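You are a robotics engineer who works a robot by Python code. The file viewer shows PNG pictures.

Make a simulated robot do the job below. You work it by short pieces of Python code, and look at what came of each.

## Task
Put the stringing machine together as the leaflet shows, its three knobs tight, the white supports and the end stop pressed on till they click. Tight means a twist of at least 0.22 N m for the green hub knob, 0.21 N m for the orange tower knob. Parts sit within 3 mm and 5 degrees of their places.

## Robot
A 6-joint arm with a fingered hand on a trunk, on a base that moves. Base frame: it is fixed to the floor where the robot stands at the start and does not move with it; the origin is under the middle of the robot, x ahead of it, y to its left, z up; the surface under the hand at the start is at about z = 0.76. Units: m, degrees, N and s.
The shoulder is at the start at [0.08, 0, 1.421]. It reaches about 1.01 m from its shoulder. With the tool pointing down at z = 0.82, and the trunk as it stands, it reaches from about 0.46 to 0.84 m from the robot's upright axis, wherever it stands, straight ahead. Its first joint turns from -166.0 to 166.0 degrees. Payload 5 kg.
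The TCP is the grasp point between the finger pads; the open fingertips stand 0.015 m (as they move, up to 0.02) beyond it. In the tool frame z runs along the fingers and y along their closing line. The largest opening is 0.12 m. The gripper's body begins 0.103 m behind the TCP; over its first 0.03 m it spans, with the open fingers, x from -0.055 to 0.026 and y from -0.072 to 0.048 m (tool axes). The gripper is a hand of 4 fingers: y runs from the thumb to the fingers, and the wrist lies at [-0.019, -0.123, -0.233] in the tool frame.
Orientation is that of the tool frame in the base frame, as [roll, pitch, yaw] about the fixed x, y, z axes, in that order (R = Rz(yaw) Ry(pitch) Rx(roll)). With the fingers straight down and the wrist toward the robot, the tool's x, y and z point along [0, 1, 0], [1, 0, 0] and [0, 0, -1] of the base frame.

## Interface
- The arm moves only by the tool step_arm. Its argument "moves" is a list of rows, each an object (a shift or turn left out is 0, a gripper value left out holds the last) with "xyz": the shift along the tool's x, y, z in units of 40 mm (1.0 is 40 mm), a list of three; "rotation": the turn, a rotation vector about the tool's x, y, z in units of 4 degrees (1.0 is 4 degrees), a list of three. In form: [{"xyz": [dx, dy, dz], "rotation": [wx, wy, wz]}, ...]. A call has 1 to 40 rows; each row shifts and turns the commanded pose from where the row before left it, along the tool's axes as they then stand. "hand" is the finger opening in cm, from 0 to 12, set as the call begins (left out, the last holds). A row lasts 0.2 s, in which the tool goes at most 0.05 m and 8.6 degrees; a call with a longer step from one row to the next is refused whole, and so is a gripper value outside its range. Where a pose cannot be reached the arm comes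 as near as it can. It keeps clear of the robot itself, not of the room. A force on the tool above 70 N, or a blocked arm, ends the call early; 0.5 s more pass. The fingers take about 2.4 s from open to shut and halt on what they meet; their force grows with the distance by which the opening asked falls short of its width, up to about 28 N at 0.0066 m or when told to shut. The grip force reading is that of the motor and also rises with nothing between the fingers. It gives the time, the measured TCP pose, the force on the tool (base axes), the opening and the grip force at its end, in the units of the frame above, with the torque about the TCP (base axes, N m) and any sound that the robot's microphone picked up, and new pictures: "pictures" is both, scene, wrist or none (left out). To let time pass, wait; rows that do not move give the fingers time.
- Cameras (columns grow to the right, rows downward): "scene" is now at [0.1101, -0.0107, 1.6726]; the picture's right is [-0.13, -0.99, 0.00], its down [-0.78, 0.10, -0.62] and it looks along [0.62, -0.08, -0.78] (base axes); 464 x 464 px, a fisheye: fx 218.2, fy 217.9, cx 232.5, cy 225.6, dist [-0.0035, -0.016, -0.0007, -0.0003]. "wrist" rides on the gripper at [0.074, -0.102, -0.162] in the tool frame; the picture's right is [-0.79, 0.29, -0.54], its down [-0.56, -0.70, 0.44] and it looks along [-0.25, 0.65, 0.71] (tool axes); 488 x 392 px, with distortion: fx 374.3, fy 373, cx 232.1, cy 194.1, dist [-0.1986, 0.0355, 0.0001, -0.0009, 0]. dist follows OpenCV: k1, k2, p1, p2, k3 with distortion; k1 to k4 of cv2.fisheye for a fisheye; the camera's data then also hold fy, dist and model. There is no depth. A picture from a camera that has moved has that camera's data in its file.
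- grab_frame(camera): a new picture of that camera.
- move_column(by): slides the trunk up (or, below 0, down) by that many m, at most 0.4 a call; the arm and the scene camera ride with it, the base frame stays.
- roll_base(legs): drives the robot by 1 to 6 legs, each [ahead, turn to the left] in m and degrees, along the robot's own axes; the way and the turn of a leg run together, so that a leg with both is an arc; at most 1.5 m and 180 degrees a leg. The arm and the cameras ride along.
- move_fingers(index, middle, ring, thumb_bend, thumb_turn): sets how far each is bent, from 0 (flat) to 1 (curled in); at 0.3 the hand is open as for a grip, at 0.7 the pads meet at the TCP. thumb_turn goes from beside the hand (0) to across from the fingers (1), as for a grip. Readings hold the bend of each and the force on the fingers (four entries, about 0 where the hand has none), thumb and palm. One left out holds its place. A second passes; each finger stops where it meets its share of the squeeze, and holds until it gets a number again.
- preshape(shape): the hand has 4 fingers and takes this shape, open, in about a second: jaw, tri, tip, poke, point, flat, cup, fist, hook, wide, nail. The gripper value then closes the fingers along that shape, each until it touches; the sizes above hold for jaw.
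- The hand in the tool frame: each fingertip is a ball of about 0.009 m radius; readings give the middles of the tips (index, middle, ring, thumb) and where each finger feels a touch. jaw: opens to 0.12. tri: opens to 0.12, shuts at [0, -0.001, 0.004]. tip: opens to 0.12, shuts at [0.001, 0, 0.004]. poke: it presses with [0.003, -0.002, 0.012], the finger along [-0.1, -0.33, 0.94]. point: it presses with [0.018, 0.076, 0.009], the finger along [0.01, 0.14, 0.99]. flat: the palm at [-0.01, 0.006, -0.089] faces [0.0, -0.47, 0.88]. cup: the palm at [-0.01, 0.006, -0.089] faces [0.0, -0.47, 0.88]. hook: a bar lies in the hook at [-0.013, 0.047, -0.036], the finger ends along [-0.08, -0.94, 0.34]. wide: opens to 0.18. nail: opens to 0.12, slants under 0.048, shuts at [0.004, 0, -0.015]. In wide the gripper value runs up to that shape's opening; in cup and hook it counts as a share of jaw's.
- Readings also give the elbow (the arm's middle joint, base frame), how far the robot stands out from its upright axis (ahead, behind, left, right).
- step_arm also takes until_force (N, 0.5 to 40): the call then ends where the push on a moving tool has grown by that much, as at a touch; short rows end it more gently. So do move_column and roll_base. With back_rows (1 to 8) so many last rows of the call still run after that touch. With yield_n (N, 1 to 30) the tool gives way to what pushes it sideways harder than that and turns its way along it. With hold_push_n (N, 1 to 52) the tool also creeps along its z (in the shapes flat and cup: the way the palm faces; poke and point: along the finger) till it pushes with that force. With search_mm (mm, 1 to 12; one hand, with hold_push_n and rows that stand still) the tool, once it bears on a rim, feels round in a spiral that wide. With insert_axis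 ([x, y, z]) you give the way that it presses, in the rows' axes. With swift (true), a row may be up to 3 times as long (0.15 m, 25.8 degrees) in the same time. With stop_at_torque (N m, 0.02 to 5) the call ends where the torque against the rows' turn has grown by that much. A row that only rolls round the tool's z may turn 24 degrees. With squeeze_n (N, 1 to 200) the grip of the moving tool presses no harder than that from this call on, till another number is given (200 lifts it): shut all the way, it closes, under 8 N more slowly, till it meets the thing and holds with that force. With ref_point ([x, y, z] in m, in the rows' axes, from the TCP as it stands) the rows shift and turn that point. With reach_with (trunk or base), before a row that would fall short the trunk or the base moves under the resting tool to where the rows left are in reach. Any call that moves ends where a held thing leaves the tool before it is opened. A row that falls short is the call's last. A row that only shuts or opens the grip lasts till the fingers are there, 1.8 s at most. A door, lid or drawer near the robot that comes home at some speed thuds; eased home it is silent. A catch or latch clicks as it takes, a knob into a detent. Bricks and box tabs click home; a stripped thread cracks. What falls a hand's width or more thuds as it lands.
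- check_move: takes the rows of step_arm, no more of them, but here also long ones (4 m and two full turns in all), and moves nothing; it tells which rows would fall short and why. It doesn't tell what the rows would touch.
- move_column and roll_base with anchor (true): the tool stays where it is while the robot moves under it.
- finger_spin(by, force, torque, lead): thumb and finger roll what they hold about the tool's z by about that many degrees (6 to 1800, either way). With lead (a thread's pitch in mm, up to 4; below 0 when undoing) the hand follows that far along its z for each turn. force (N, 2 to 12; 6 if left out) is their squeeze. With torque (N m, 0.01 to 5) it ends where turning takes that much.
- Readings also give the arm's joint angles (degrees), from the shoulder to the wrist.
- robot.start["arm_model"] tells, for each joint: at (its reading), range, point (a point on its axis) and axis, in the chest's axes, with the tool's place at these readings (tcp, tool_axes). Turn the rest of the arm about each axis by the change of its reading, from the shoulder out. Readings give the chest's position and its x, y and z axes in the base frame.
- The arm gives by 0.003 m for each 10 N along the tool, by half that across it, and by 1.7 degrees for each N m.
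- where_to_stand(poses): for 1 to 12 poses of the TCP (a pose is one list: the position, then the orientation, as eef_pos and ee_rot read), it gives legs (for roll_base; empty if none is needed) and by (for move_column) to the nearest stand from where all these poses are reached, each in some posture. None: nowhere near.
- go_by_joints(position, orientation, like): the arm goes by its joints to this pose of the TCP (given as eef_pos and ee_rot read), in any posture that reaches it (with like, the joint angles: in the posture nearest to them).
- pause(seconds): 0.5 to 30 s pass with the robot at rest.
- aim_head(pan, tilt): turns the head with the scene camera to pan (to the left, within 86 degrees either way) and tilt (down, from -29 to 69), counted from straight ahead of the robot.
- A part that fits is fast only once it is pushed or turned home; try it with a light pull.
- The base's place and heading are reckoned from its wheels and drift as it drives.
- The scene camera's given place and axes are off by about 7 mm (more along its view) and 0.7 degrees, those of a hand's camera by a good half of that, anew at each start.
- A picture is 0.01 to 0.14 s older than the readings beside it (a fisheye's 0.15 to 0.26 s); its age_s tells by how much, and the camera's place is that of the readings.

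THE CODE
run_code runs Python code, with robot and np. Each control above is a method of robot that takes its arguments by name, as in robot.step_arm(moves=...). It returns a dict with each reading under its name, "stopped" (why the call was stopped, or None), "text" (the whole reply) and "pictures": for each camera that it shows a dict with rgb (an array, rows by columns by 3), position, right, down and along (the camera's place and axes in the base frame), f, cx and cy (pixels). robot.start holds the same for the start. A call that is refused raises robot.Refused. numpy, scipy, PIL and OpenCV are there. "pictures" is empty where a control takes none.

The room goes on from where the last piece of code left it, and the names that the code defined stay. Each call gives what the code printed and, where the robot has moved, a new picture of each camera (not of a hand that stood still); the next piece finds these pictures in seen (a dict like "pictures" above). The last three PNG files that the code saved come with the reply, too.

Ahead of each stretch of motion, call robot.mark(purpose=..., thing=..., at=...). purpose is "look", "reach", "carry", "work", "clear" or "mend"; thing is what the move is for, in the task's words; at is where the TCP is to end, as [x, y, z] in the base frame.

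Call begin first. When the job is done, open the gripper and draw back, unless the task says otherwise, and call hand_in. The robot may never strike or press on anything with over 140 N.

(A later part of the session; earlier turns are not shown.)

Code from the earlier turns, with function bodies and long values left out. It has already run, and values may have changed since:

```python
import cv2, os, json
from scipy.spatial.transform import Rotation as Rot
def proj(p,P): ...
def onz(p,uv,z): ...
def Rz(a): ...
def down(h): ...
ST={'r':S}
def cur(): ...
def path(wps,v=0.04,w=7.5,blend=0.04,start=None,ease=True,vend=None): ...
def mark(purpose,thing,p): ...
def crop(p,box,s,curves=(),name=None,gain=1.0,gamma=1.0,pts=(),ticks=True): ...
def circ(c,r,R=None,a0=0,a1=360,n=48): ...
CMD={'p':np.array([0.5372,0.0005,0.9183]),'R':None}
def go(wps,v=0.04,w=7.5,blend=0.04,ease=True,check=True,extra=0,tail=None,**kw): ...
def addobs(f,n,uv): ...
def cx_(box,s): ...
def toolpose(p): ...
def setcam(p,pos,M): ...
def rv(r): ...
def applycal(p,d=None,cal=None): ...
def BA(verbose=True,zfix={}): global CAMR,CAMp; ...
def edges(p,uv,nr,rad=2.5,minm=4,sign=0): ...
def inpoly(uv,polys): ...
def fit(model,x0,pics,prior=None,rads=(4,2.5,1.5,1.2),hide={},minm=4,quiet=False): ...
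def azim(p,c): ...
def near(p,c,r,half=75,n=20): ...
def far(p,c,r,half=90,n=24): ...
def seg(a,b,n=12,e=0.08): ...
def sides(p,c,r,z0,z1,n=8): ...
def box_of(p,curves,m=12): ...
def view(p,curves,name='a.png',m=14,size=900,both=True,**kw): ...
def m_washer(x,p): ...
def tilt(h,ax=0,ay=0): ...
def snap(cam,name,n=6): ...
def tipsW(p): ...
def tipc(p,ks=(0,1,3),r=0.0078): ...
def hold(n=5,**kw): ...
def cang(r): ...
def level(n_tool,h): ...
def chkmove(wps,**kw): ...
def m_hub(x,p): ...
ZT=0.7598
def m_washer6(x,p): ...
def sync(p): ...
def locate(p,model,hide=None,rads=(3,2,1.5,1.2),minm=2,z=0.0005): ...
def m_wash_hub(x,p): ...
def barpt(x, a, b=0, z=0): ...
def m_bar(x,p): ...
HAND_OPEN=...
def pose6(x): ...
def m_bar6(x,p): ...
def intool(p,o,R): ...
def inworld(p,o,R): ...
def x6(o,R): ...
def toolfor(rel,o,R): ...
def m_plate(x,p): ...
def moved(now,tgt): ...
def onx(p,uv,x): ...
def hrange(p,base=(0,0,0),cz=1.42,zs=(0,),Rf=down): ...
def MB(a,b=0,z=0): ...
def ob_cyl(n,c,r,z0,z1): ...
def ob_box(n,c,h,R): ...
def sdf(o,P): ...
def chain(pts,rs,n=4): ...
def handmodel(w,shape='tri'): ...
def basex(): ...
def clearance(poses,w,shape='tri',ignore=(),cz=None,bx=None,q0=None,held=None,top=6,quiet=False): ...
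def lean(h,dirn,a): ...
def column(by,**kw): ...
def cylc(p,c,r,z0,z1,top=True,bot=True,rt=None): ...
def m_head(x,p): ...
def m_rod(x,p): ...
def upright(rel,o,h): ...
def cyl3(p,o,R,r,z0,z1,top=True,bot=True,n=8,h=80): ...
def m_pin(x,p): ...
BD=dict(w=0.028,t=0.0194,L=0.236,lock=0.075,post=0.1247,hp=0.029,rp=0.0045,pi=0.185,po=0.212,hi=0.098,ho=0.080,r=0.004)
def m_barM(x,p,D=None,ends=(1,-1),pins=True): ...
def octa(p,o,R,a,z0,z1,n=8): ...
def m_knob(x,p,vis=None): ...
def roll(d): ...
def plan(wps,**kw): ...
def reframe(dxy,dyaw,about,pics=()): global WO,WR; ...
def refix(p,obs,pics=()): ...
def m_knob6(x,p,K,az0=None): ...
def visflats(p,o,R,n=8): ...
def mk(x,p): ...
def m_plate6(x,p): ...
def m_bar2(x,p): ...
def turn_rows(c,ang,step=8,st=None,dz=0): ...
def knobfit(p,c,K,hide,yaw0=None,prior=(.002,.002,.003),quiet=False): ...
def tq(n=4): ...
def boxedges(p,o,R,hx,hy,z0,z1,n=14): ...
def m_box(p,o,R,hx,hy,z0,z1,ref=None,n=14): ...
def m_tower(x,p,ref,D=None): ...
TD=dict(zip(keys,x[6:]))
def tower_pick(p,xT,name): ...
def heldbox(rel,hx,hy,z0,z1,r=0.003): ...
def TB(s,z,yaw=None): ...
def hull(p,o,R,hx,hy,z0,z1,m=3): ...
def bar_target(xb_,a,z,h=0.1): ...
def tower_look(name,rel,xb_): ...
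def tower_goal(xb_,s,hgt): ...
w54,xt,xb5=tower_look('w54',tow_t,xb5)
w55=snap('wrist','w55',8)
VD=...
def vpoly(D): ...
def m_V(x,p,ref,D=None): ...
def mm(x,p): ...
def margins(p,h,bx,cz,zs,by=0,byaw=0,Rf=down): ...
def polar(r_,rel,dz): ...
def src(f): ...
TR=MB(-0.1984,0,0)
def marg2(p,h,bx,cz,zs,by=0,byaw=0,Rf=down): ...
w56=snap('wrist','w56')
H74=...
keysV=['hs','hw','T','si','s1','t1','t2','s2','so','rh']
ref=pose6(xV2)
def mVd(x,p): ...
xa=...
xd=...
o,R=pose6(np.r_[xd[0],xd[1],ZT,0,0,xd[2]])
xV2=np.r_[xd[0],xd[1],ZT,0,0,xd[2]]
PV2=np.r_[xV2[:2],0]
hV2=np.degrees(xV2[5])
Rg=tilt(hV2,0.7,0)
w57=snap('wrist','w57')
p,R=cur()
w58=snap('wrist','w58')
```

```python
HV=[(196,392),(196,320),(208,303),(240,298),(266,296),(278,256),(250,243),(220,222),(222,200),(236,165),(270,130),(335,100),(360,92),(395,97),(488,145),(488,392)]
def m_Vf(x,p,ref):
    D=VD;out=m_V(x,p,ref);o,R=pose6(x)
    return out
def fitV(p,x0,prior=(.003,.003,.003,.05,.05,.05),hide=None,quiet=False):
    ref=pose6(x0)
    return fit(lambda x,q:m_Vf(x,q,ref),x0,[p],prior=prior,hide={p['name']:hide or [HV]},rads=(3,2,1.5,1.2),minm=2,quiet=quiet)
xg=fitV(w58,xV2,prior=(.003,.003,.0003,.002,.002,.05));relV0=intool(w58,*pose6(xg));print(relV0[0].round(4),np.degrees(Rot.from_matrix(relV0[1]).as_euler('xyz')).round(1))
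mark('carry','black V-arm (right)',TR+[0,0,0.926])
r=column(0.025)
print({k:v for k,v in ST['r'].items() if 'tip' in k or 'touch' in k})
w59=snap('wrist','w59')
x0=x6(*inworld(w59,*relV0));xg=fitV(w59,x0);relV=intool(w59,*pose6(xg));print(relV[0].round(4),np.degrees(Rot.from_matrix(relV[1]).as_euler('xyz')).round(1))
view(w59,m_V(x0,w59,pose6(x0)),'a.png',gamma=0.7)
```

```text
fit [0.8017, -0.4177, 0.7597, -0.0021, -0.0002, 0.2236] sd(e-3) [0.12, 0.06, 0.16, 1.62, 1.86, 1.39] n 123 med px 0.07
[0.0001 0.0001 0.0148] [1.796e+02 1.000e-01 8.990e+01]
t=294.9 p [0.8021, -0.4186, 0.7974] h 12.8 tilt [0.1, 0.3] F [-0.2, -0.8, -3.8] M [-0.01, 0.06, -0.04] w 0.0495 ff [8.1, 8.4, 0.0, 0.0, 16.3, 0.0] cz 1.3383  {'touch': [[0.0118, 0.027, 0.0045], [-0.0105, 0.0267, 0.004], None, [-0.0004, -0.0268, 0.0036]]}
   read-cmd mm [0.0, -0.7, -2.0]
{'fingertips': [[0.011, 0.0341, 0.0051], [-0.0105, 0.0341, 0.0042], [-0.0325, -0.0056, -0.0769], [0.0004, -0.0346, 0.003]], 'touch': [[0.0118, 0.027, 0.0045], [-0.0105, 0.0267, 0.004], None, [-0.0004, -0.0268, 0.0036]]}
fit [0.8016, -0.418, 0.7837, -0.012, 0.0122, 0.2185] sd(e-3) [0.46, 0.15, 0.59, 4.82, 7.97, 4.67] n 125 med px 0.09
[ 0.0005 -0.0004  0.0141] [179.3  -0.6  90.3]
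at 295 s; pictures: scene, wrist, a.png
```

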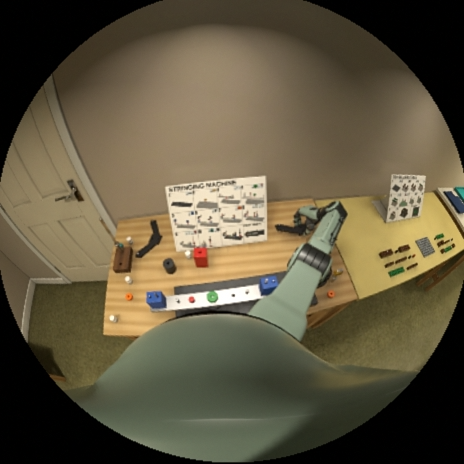

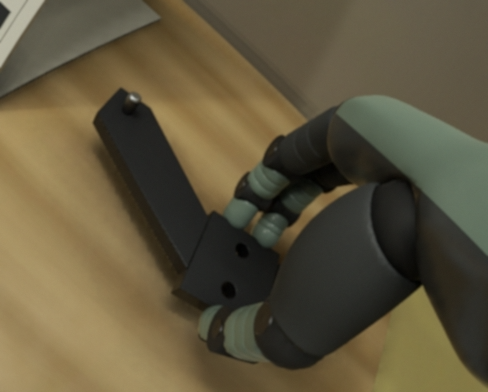

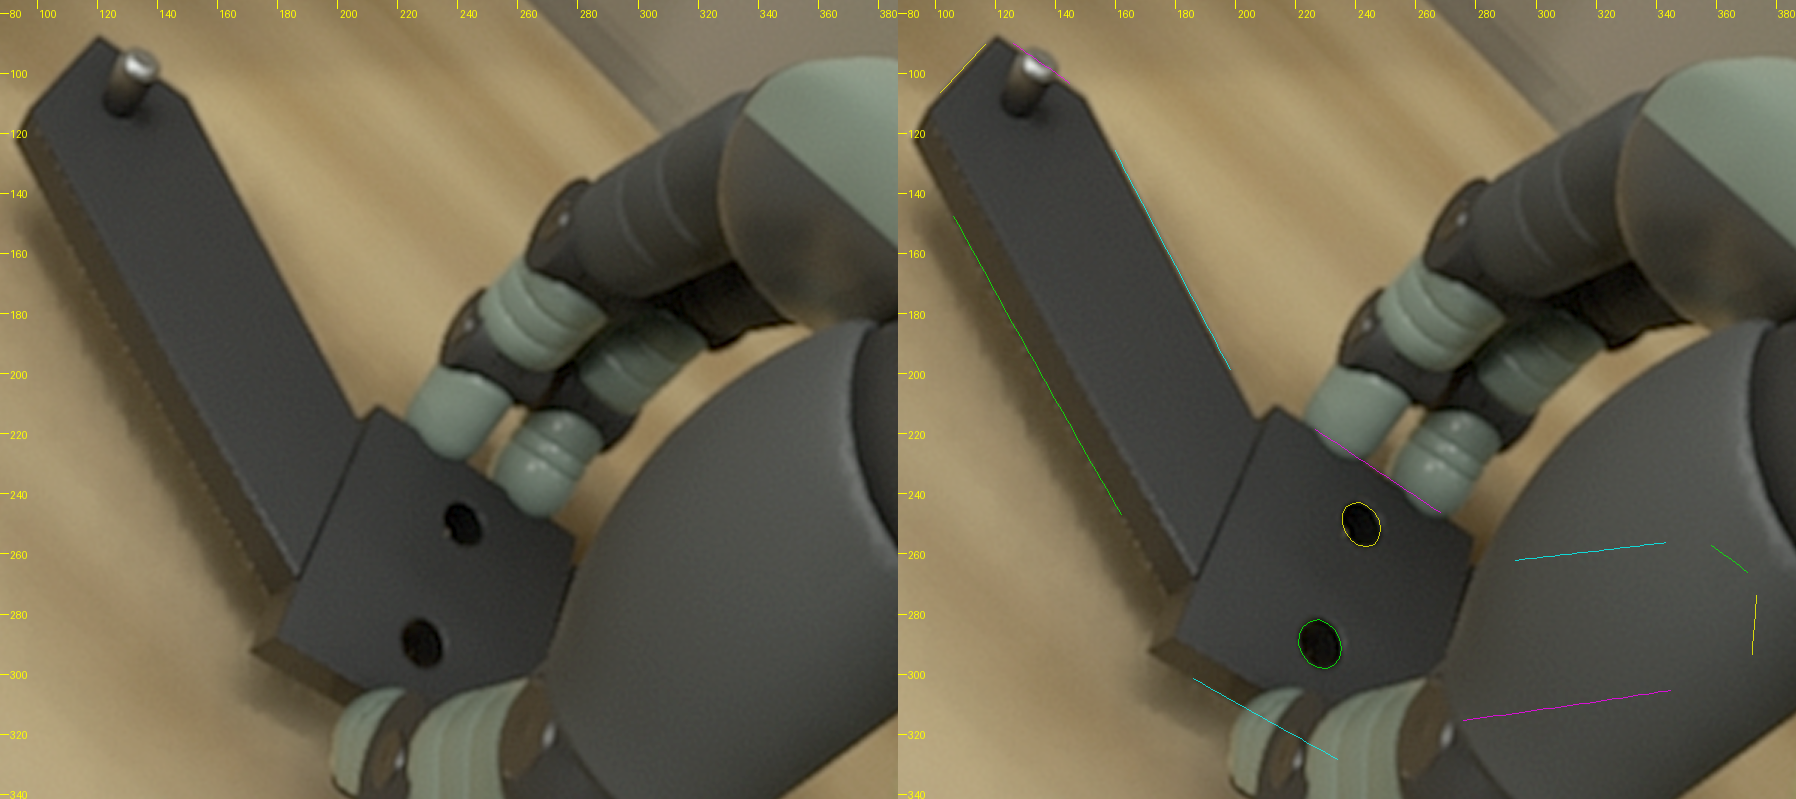

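```python
def heldV(rel):
    P=np.array(vpoly(VD));pts=[]
    for i in range(len(P)):
        a,b=P[i],P[(i+1)%len(P)]
        for t in np.linspace(0,1,max(2,int(np.linalg.norm(b-a)/0.012)),endpoint=False):
            pts.append([*(a+t*(b-a)),0.003])
    pts+=[[0,0,0.003],[0.0136,0,0.003],[-0.0136,0,0.003]]
    return rel[0]+np.array(pts)@rel[1].T,np.full(len(pts),0.003)
p0=CMD['p']+[-0.195,0,0.215]
wps=[(np.array([0.56,-0.30,0.99]),down(62)),(TR+[0,0,0.972],down(91.8))]
poses=path(wps,0.03,6.5,0.06,start=(p0,CMD['R']))
q,err,best=clearance(poses,0.05,cz=1.553,bx=-0.075,held=heldV(relV0));print(len(poses))
assert err<1e-3 and min(v[0] for v in best.values())>0.008
column(0.215)
roll(-0.195)
print({k:v for k,v in ST['r'].items() if 'touch' in k})
go(wps,v=0.03,w=6.5,blend=0.06)
print({k:v for k,v in ST['r'].items() if 'touch' in k})
w60=snap('wrist','w60');s60=snap('scene','s60')
x0=x6(*inworld(w60,*relV0))
view(w60,m_V(x0,w60,pose6(x0))+m_barM(xb5,w60,ends=(-1,)),'a.png',gamma=0.7)
```

```text
ik err 0.0000 elbow x 0.31 q [29.0, 35.0, 56.0, 33.0, -109.0, -116.0] min margin 6 step 5 | pin_iR-HELD 17mm@14, pin_oR-HELD 35mm@14, towerR-HELD 46mm@14, postR-finger 95mm@14, bar-HELD 116mm@14, clamp1-HELD 138mm@4
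15
t=298.2 p [0.8022, -0.4192, 1.012] h 12.8 tilt [0.1, 0.3] F [-1.0, -0.5, -2.4] M [-0.01, 0.08, 0.02] w 0.0495 ff [8.1, 8.4, 0.0, 0.0, 16.4, 0.1] cz 1.554  {'touch': [[0.0112, 0.0269, 0.0035], [-0.0111, 0.0268, 0.0046], None, [0.0002, -0.0265, 0.003]]}
   read-cmd mm [0.1, -1.1, -1.8]
t=300.5 p [0.6021, -0.4191, 1.0141] h 12.9 tilt [0.1, 0.3] F [0.2, 0.1, -2.7] M [-0.0, 0.05, 0.0] w 0.0493 ff [8.1, 8.5, 0.0, 0.1, 16.6, 0.1] cz 1.5542  {'touch': [[0.0123, 0.0276, 0.0038], [-0.0115, 0.0273, 0.0039], None, [-0.0003, -0.0265, 0.0037]]}
base [-7.9400e-02  1.0000e-04  1.5542e+00] [0.2305, 0.3554, -26.9]
{'touch': [[0.0123, 0.0276, 0.0038], [-0.0115, 0.0273, 0.0039], None, [-0.0003, -0.0265, 0.0037]]}
t=303.9 p [0.5066, -0.1747, 0.971] h 91.8 tilt [-0.0, 0.1] F [-0.4, -0.1, -3.1] M [-0.06, 0.03, 0.0] w 0.0485 ff [8.0, 7.9, 0.1, 0.1, 16.0, 0.1] cz 1.5542  {'touch': [[0.011, 0.0272, 0.0036], [-0.0119, 0.0274, 0.0056], None, [0.0, -0.027, 0.003]], "joints allow a turn about the tool's z of": [230.0, -60.0]}
   read-cmd mm [-0.7, -0.0, -1.0] deg [-0.0, 0.1, -0.03]
{'touch': [[0.011, 0.0272, 0.0036], [-0.0119, 0.0274, 0.0056], None, [0.0, -0.027, 0.003]]}
at 304 s; pictures: scene, wrist, a.png
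```

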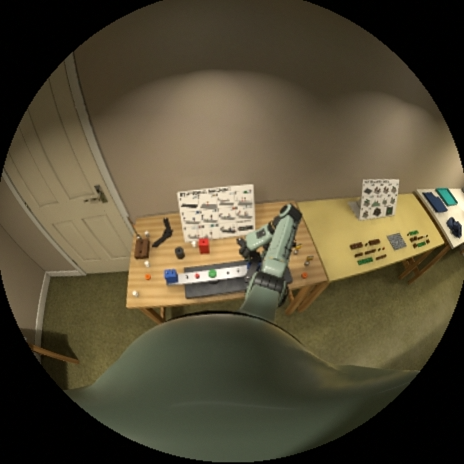

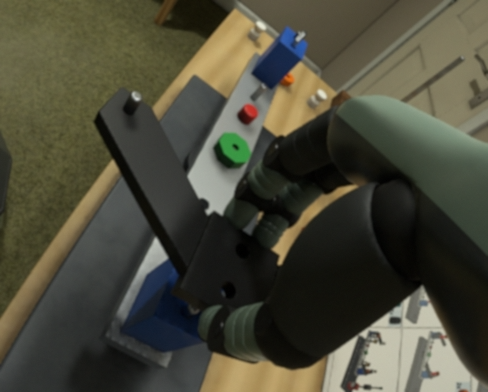

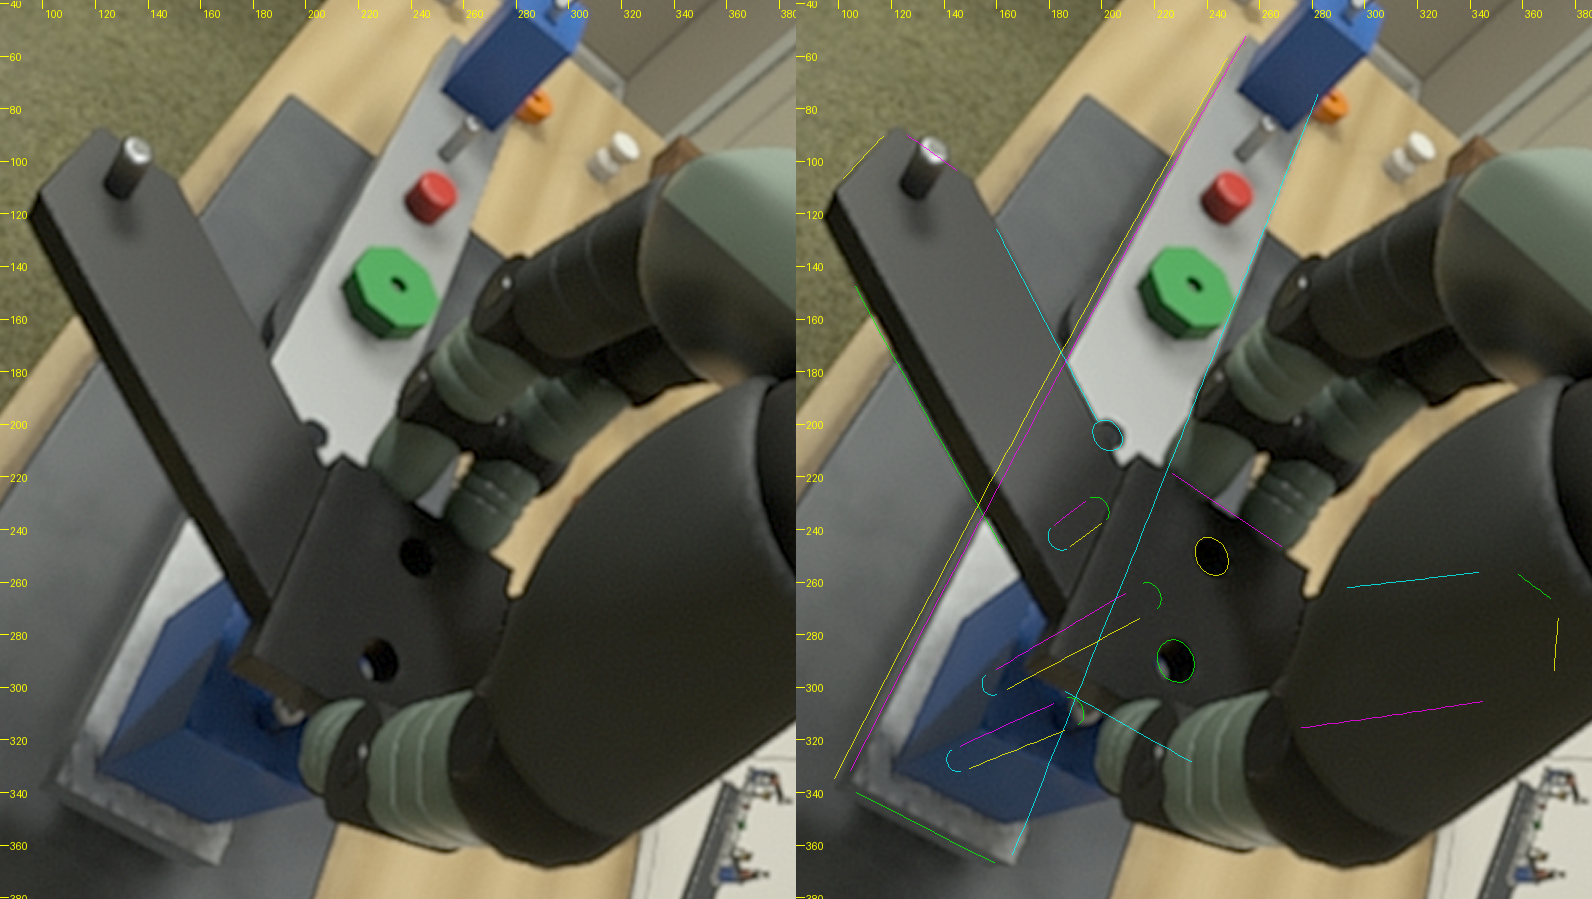

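```python
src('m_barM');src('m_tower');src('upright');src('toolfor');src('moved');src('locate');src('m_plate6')
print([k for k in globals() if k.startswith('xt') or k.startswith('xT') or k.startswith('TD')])
crop(w60,(95,230,235,375),7,name='a.png',gamma=0.55)
```

```text
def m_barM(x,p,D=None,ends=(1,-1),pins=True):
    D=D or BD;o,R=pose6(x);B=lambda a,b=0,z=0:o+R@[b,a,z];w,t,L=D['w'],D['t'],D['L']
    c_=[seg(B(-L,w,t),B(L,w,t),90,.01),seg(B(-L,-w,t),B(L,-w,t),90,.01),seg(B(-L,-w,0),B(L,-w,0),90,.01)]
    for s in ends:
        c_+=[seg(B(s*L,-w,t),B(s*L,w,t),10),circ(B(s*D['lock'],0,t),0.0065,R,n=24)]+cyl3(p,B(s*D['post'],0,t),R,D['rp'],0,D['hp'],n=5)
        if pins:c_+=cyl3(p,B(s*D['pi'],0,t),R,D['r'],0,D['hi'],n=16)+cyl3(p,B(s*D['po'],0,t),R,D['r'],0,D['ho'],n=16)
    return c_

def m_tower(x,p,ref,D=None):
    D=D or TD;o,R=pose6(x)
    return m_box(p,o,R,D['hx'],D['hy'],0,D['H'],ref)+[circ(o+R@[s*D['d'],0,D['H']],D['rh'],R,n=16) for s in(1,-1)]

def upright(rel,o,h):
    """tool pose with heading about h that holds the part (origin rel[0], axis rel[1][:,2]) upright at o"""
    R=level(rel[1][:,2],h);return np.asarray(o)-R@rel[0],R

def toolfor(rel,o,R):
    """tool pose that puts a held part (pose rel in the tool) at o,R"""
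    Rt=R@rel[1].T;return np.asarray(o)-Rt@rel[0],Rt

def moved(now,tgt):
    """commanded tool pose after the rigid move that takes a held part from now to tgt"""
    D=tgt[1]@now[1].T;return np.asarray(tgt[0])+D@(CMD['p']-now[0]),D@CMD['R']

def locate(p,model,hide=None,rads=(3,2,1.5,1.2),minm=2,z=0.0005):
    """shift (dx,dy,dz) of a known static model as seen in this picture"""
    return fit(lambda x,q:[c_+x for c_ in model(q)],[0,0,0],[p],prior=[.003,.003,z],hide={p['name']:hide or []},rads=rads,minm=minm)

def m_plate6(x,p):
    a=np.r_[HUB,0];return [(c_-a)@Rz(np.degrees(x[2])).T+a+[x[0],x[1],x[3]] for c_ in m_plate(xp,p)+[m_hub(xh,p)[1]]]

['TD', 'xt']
at 304 s; pictures: a.png
```

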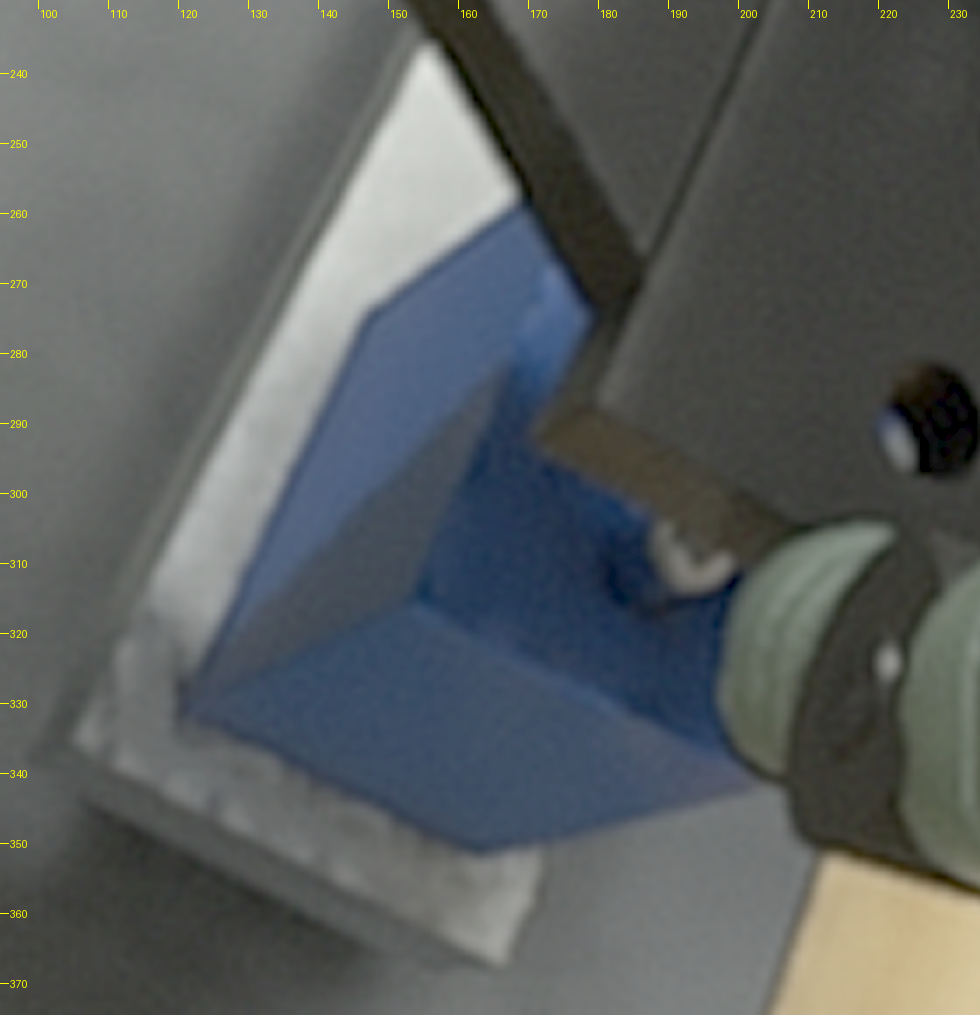

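```python
def Vmask(p,x,grow=3):
    o,R=pose6(x);P=np.array(vpoly(VD));out=[]
    for idx in([0,1,5,6,7,8,12,13],[1,2,3,4,5],[8,9,10,11,12]):
        X=np.array([o+R@[*P[i],z] for i in idx for z in(0,VD['T'])]);uv=proj(p,X);uv=uv[np.isfinite(uv).all(1)]
        c=cv2.convexHull(np.vstack([uv+d for d in([grow,0],[-grow,0],[0,grow],[0,-grow])]).astype(np.float32))[:,0];out.append(c.tolist())
    return out
def boxmask(p,o,R,hx,hy,z0,z1,grow=2):
    X=np.array([o+R@[a*hx,b*hy,z] for a in(1,-1) for b in(1,-1) for z in(z0,z1)]);uv=proj(p,X);uv=uv[np.isfinite(uv).all(1)]
    return cv2.convexHull(np.vstack([uv+d for d in([grow,0],[-grow,0],[0,grow],[0,-grow])]).astype(np.float32))[:,0].tolist()
print(TD,xt)
def m_barT(x,p,side=-1):
    """bar top edges, end, lock hole, far post, pin tops"""
    D=BD;o,R=pose6(x);B=lambda a,b=0,z=0:o+R@[b,a,z];w,t,L=D['w'],D['t'],D['L']
    c_=[seg(B(-L,w,t),B(L,w,t),90,.01),seg(B(-L,-w,t),B(L,-w,t),90,.01),seg(B(side*L,-w,t),B(side*L,w,t),20)]
    c_+=[circ(B(-D['lock'],0,t),0.0065,R,n=24)]+cyl3(p,B(-side*D['post'],0,t),R,D['rp'],0,D['hp'],n=5)
    return c_
xV=fitV(w60,x0,prior=(.002,.002,.001,.015,.015,.03))
relV=intool(w60,*pose6(xV));print(relV[0].round(4),np.degrees(Rot.from_matrix(relV[1]).as_euler('xyz')).round(1))
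o,R=pose6(xb5)
tm=[boxmask(w60,o+R@[0,s*0.1984,BD['t']],R,0.0197,0.0269,0,0.069) for s in(1,-1)]
hide={'w60':[HV]+Vmask(w60,xV)+tm}
xb6=fit(m_barT,xb5,[w60],prior=[.004,.004,.0008,.003,.003,.02],hide=hide,rads=(4,3,2,1.2),minm=3)
o,R=pose6(xb6);B=lambda a,b=0,z=0:o+R@[b,a,z]
extra=[circ(B(-BD['po'],0,BD['t']+BD['ho']),BD['r'],R),circ(B(-BD['pi'],0,BD['t']+BD['hi']),BD['r'],R),circ(B(BD['pi'],0,BD['t']+BD['hi']),BD['r'],R),circ(B(BD['po'],0,BD['t']+BD['ho']),BD['r'],R)]+m_box(w60,B(-0.1984,0,BD['t']),R,0.01965,0.02685,0,0.069)
crop(w60,(95,230,235,375),7,m_barT(xb6,w60)+extra,name='a.png',gamma=0.55)
crop(w60,(170,15,320,220),5,m_barT(xb6,w60)+extra,name='b.png',gamma=0.8)
print('V',xV[:3].round(4),np.degrees(xV[3:]).round(2),'tower',B(-0.1984,0,BD['t']+0.069).round(4),np.degrees(xb6[3:]).round(2))
```

```text
{'hx': np.float64(0.026853082399122475), 'hy': np.float64(0.019639167668726348), 'H': np.float64(0.06901757977453214), 'd': np.float64(0.013610737012417839), 'rh': np.float64(0.004282003442010316)} [ 0.50589215 -0.17640623  0.84437372 -0.00481649 -0.00467825 -1.49788267]
fit [0.5058, -0.1751, 0.9567, -0.0061, 0.0027, 1.5974] sd(e-3) [0.2, 0.36, 0.52, 7.2, 4.84, 4.03] n 119 med px 0.14
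[ 0.0004 -0.0003  0.0145] [-179.9   -0.3   90.2]
fit [0.5003, 0.0251, 0.823, 0.0061, -0.0025, 0.0373] sd(e-3) [0.1, 0.21, 0.3, 1.61, 2.76, 0.42] n 158 med px 0.13
V [ 0.5058 -0.1751  0.9567] [-0.35  0.15 91.52] tower [ 0.5074 -0.1737  0.9102] [ 0.35 -0.14  2.14]
at 304 s; pictures: a.png, b.png
```

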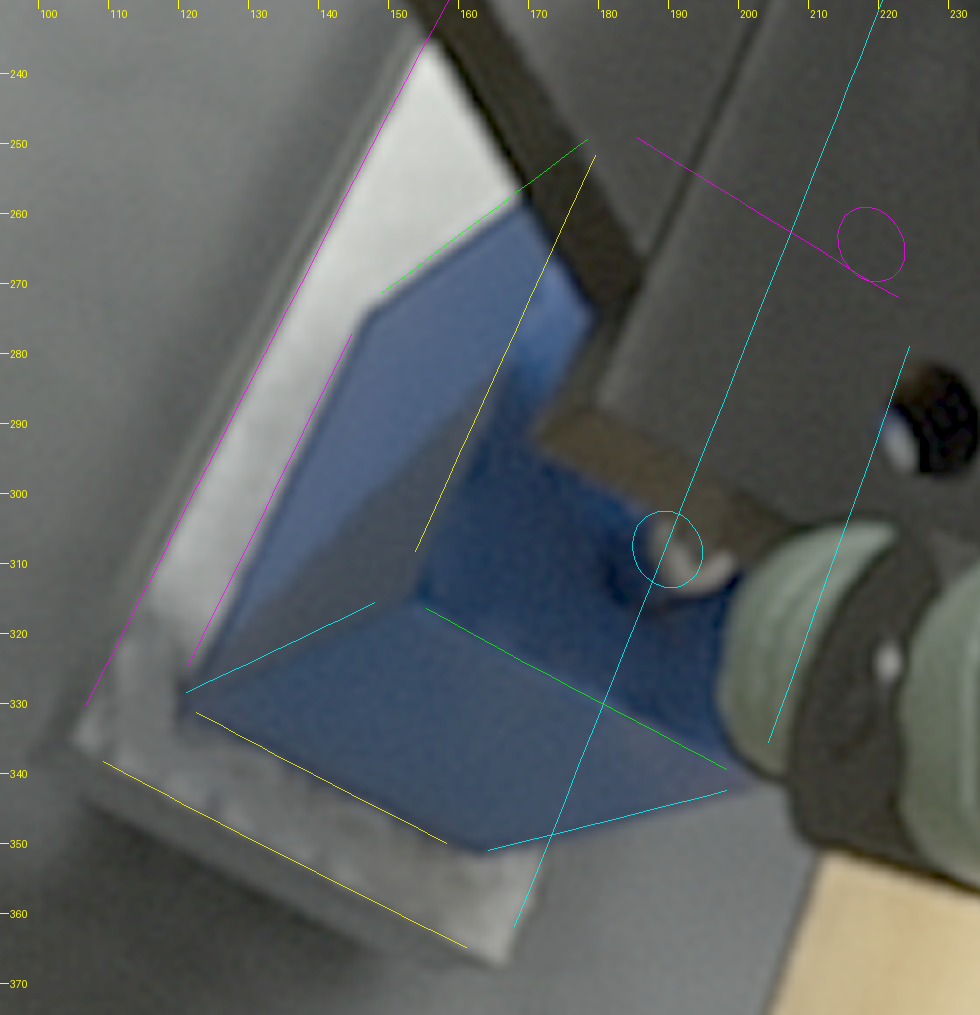

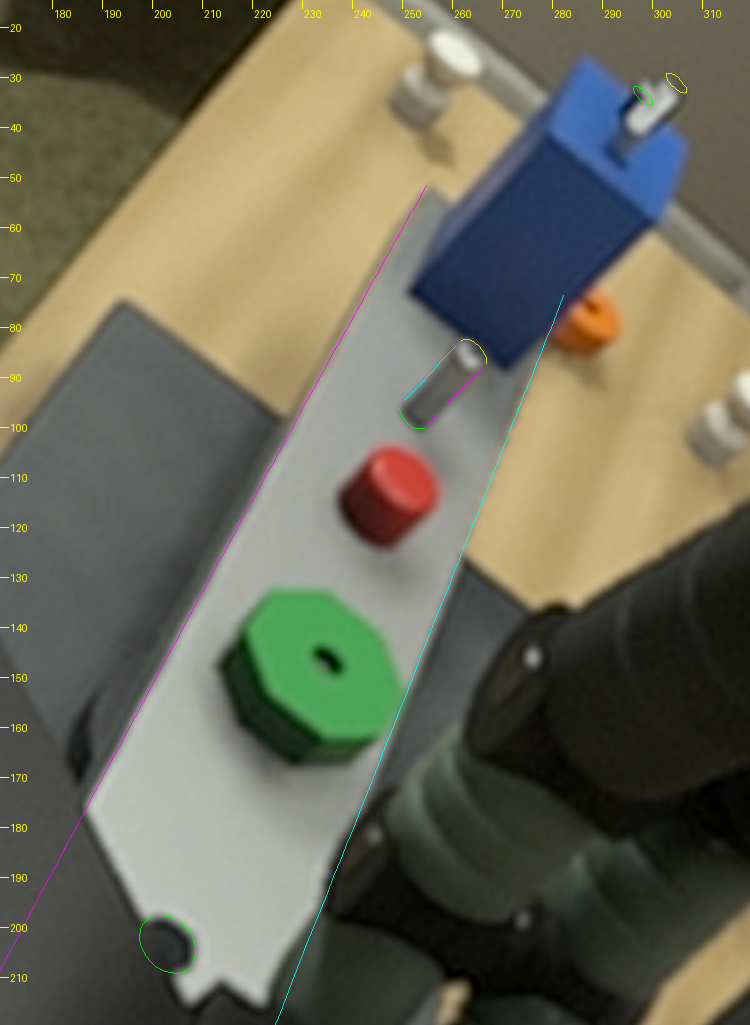

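```python
o,R=pose6(xb5);B=lambda a,b=0,z=0:o+R@[b,a,z]
def m_TP(x,p,side=-1,pins=(1,1),tower=True,G=None):
    """x: pose of the pin pair's foot (on the bar top, y along the bar); G: tower offset x,y,yaw, pin heights"""
    o,R=pose6(x);out=[]
    if tower: out+=m_box(p,o+R@[G[0],G[1],0],R@Rz(np.degrees(G[2])),TD['hy'],TD['hx'],0,TD['H'],(o0_,R0_))
    for on,s,h in zip(pins,(-side,side),G[3:5]):
        if on: out+=cyl3(p,o+R@[0,s*0.0136,0],R,BD['r'],TD['H']+0.002,h-0.0005,bot=False,n=6)
    return out
o0_,R0_=B(-0.1984,0,BD['t']),R
xT0=x6(o0_,R0_);G0=[0,0,0,BD['hi'],BD['ho']+0.002]
def mm(x,p):
    return m_TP(x[:6],p,G=x[6:])+[c_ for c_ in m_barT(x6(pose6(x[:6])[0]+pose6(x[:6])[1]@[0,0.1984,-BD['t']],pose6(x[:6])[1]),p)[:3]]
tm=boxmask(w55,o0_,R0_,0.0197,0.0269,0,0.069,grow=-2)
xx=fit(lambda x,p:m_TP(x[:6],p,G=x[6:]),np.r_[xT0,G0],[w55],prior=[.003,.003,.0008,.004,.004,.02,.001,.001,.02,.003,.003],hide={'w55':[HAND_OPEN]},rads=(3,2,1.5,1.2),minm=2)
GR=xx[6:].copy()
crop(w55,(10,270,150,392),7,m_TP(xx[:6],w55,G=GR),name='a.png',gamma=0.7)
crop(w55,(10,270,150,392),7,name='b.png',gamma=0.7)
```

```text
fit [0.5054, -0.1759, 0.8448, -0.0054, -0.0015, 0.0264, 0.0013, -0.0001, 0.0279, 0.0988, 0.0794] sd(e-3) [0.32, 0.19, 0.3, 1.41, 1.29, 10.44, 0.31, 0.19, 10.48, 1.63, 0.95] n 181 med px 0.22
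at 304 s; pictures: a.png, b.png
```

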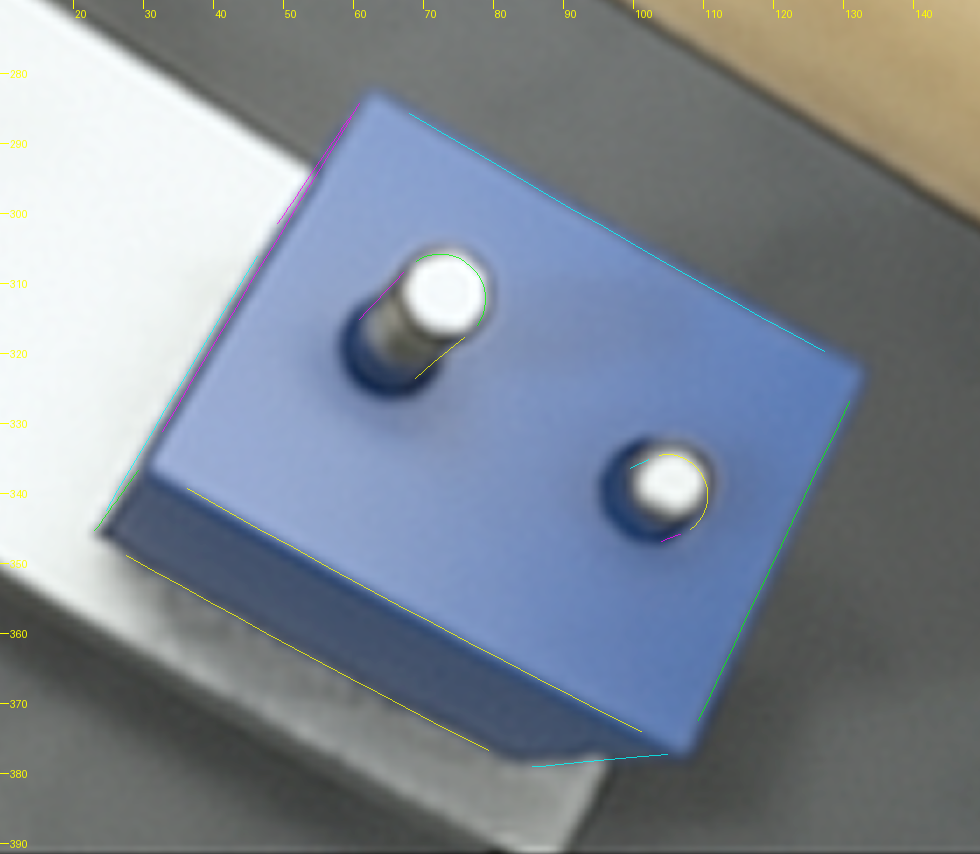

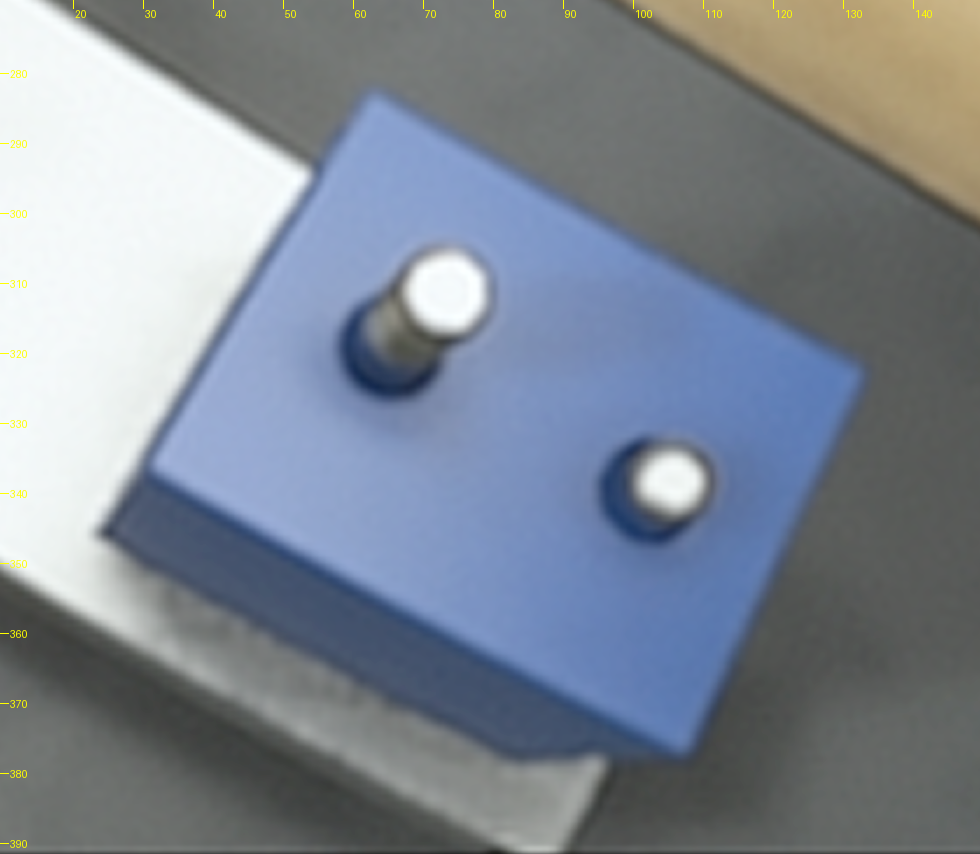

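```python
def m_J(x,p,side=-1,pin=True):
    """x[:6] bar pose; x[6:9] tower play; x[9] outer pin height"""
    o,R=pose6(x[:6]);B=lambda a,b=0,z=0:o+R@[b,a,z]
    out=m_barT(x[:6],p,side)
    out+=m_box(p,B(side*0.1984+x[7],x[6],BD['t']),R@Rz(np.degrees(x[8])),TD['hy'],TD['hx'],0,TD['H'],REFJ)
    if pin: out.append(circ(B(side*BD['po'],0,BD['t']+x[9]-0.0005),BD['r'],R,n=30))
    return out
o,R=pose6(xb6);REFJ=(o+R@[0,-0.1984,BD['t']],R)
nb=[len(c_) for c_ in m_barT(xb6,w60)]
def m_J2(x,p):
    out=m_J(x,p)
    # drop the stretch of the far bar edge that the tower hides
    out[0]=out[0][(np.arange(90)<3)|(np.arange(90)>30)]
    out[1]=out[1][np.arange(90)<80]
    return out
xj=fit(m_J2,np.r_[xb6[0]+0.0008,xb6[1]-0.0003,xb6[2:],0,0,0,0.080],[w60],prior=[.003,.003,.0008,.004,.006,.01,.0005,.0005,.02,.0012],hide={'w60':[HV]+Vmask(w60,xV,2)+[boxmask(w60,o+R@[0,0.1984,BD['t']],R,0.0197,0.0269,0,0.069)]},rads=(2.5,2,1.5,1.2),minm=1.5)
crop(w60,(95,230,235,375),7,m_J2(xj,w60),name='a.png',gamma=0.55)
o,R=pose6(xj[:6]);B=lambda a,b=0,z=0:o+R@[b,a,z]
pin_i=B(-BD['pi'],0,BD['t']+BD['hi']);pin_o=B(-BD['po'],0,BD['t']+xj[9])
print('pins',pin_i.round(4),pin_o.round(4),np.degrees(xj[3:6]).round(2),'direct',onz(w60,(193.7,308.5),pin_o[2]).round(4))
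ov,Rv=pose6(xV);print('holes',(ov+Rv@[0.0136,0,0]).round(4),(ov+Rv@[-0.0136,0,0]).round(4))
```

```text
fit [0.5001, 0.0246, 0.8237, 0.0025, 0.0022, 0.0366, 0.0004, -0.0004, 0.0126, 0.0802] sd(e-3) [0.07, 0.15, 0.22, 1.1, 1.84, 0.36, 0.09, 0.11, 3.18, 0.44] n 254 med px 0.13
pins [ 0.5071 -0.1604  0.9401] [ 0.508  -0.1875  0.9227] [0.14 0.13 2.1 ] direct [ 0.5087 -0.1883  0.9227]
holes [ 0.5055 -0.1615  0.9566] [ 0.5062 -0.1887  0.9567]
at 304 s; pictures: a.png
```

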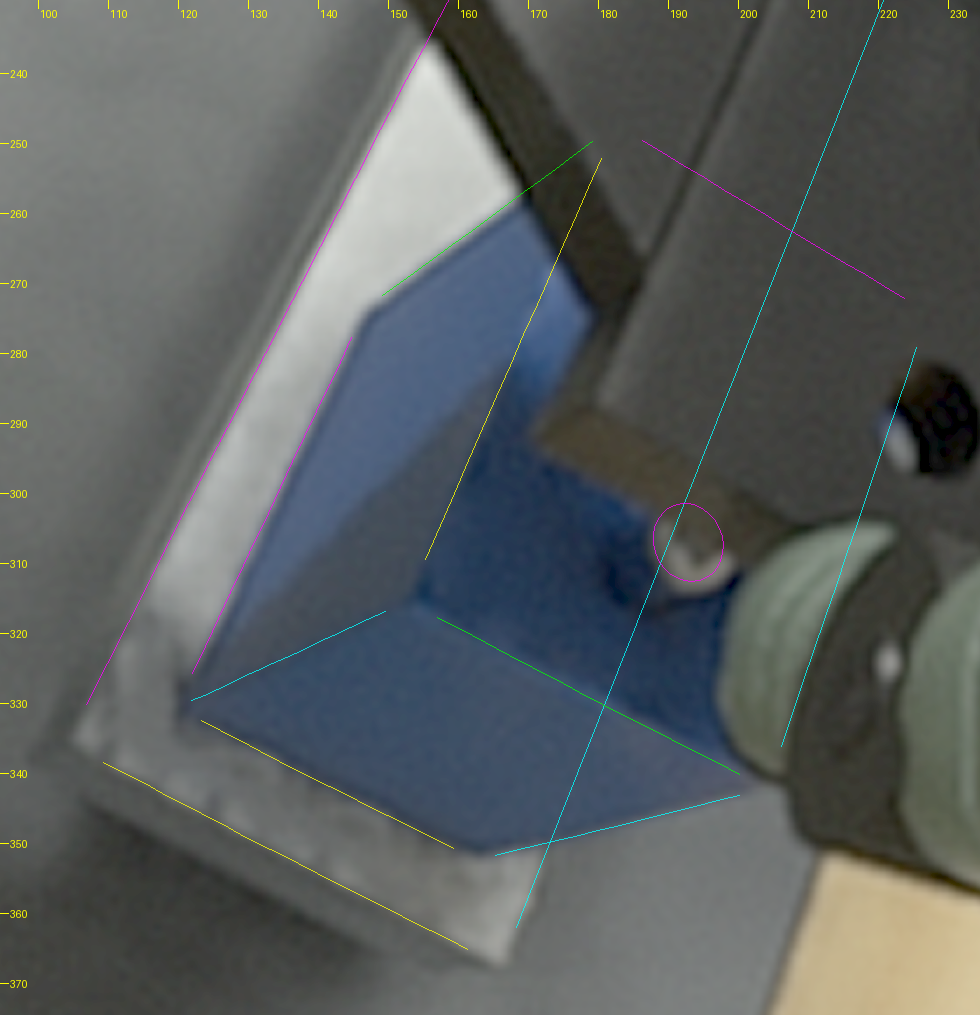

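```python
sync(w60)
now=pose6(xV);cR=np.array([0.5078,-0.1742,0]);Rt=Rz(92.1)
pa,Ra=moved(now,(cR+[0,0,0.9445],Rt))
go([(pa+[0,0,0.004],Ra),(pa,Ra)],v=0.005,blend=0.002)
w61=snap('wrist','w61')
xV=fitV(w61,x6(*inworld(w61,*relV)),prior=(.001,.001,.0005,.01,.01,.02))
o,R=pose6(xj[:6]);hide={'w61':[HV]+Vmask(w61,xV,2)+[boxmask(w61,o+R@[0,0.1984,BD['t']],R,0.0197,0.0269,0,0.069)]}
xj2=fit(m_J2,xj,[w61],prior=[.002,.002,.0008,.003,.003,.006,.0001,.0001,.002,.0002],hide=hide,rads=(2.5,2,1.5,1.2),minm=1.5)
o,R=pose6(xj2[:6]);B=lambda a,b=0,z=0:o+R@[b,a,z]
print('pins',B(-BD['pi'],0,BD['t']+BD['hi']).round(4),B(-BD['po'],0,BD['t']+0.08).round(4))
ov,Rv=pose6(xV);print('holes',(ov+Rv@[0.0136,0,0]).round(4),(ov+Rv@[-0.0136,0,0]).round(4))
crop(w61,(100,210,260,385),5.5,m_J2(xj2,w61)+m_V(xV,w61,pose6(xV)),name='a.png',gamma=0.55)
```

```text
t=305.1 p [0.5082, -0.1732, 0.9579] h 92.3 tilt [0.4, 0.0] F [1.1, -0.2, -2.3] M [-0.09, 0.02, -0.02] w 0.0479 ff [8.1, 8.1, 0.1, 0.0, 16.2, 0.0] cz 1.5532  {'touch': [[0.0106, 0.027, 0.0036], [-0.0115, 0.0277, 0.0048], None, [0.0005, -0.0268, 0.0033]], "joints allow a turn about the tool's z of": [280.0, -40.0]}
   read-cmd mm [-0.0, 0.8, -1.1] deg [0.07, 0.07, -0.05]
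fit [0.5077, -0.174, 0.944, -0.0014, 0.0183, 1.5952] sd(e-3) [0.14, 0.26, 0.36, 5.58, 4.11, 2.91] n 117 med px 0.12
fit [0.4994, 0.0238, 0.823, -0.0003, 0.0017, 0.0377, 0.0005, -0.0004, 0.014, 0.0802] sd(e-3) [0.06, 0.14, 0.2, 0.95, 1.7, 0.33, 0.06, 0.07, 1.67, 0.2] n 241 med px 0.13
pins [ 0.5066 -0.1609  0.94  ] [ 0.5076 -0.188   0.9225]
holes [ 0.5074 -0.1604  0.944 ] [ 0.508  -0.1876  0.9441]
at 305 s; pictures: scene, wrist, a.png
```

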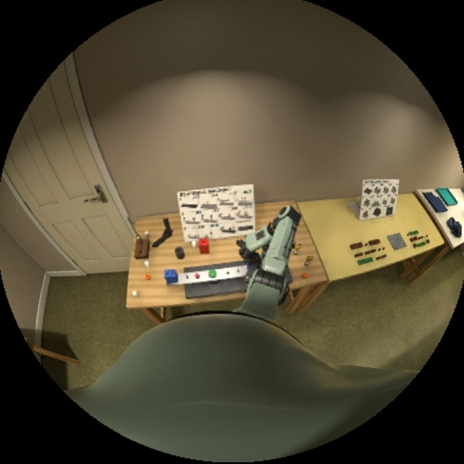

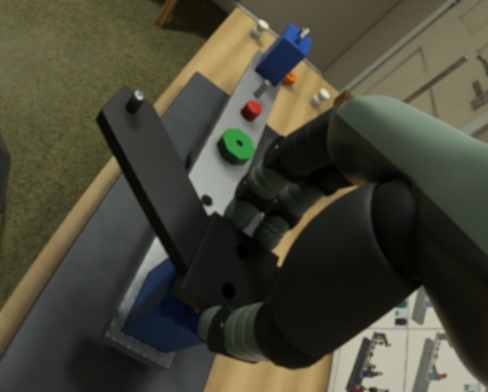

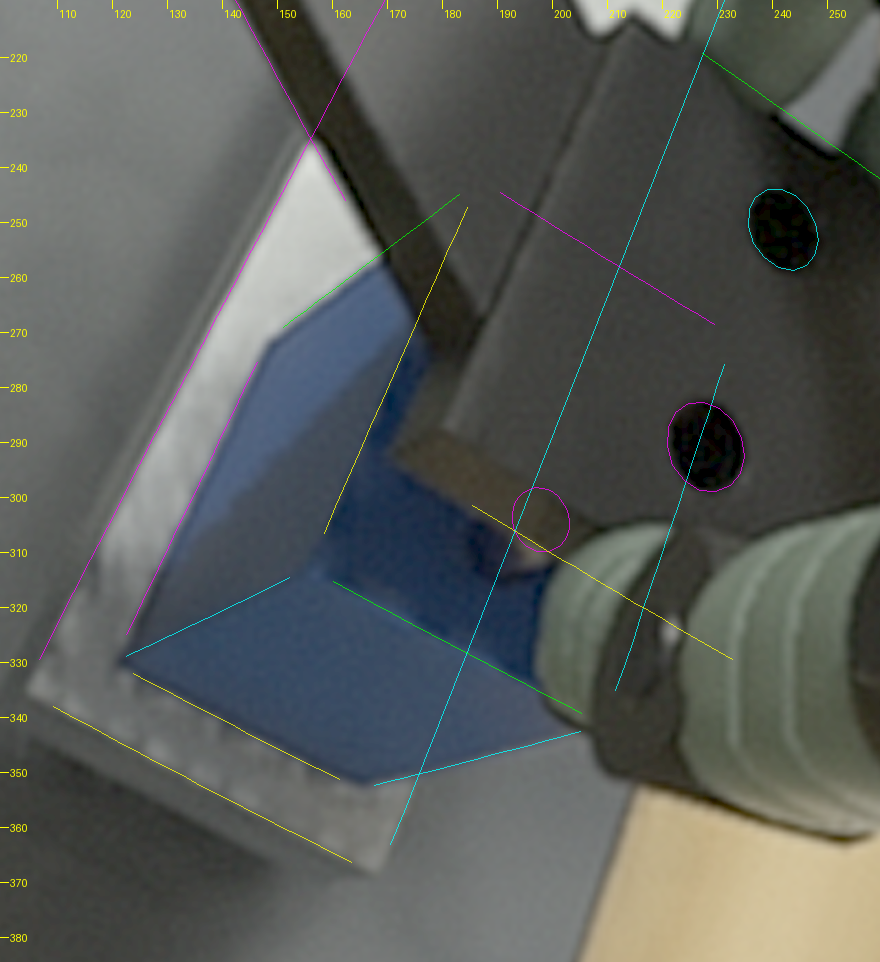

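```python
now=pose6(xV)
pa,Ra=moved(now,(np.array([0.5073,-0.1743,0.940]),Rot.from_euler('xyz',[0,0.4,91.9],degrees=True).as_matrix()))
r=go([(pa,Ra),(pa+[0,0,-0.034],Ra)],v=0.003,blend=0.001,ease=False,until_force=6)
w62=snap('wrist','w62')
xV=fitV(w62,x6(*inworld(w62,*relV)),prior=(.002,.002,.001,.02,.02,.02));print(np.degrees(xV[3:]).round(1))
crop(w62,(80,70,300,385),3,m_V(xV,w62,pose6(xV)),name='a.png',gamma=0.6)
```

```text
t=308.3 p [0.5095, -0.1742, 0.928] h 92.9 tilt [0.2, -1.2] F [1.2, 0.3, -1.3] M [-0.03, -0.0, -0.05] w 0.0486 ff [7.8, 9.3, 0.0, 0.0, 17.3, 0.0] cz 1.5532 STOP:stopped in row 13: the force on the tool changed by as much as was asked; the commanded pose now lies on the row's line, as far along as the tool got {'touch': [[0.0121, 0.0265, 0.0045], [-0.012, 0.0267, 0.0039], None, [-0.0016, -0.0272, 0.0032]], "joints allow a turn about the tool's z of": [270.0, -20.0], 'stopped in row 13': "the force on the tool changed by as much as was asked; the commanded pose now lies on the row's line, as far along as the tool got"}
fit [0.5091, -0.1758, 0.9146, 0.0048, -0.0178, 1.6271] sd(e-3) [0.19, 0.37, 0.51, 7.17, 4.64, 4.05] n 116 med px 0.12
[ 0.3 -1.  93.2]
at 308 s; pictures: scene, wrist, a.png
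```

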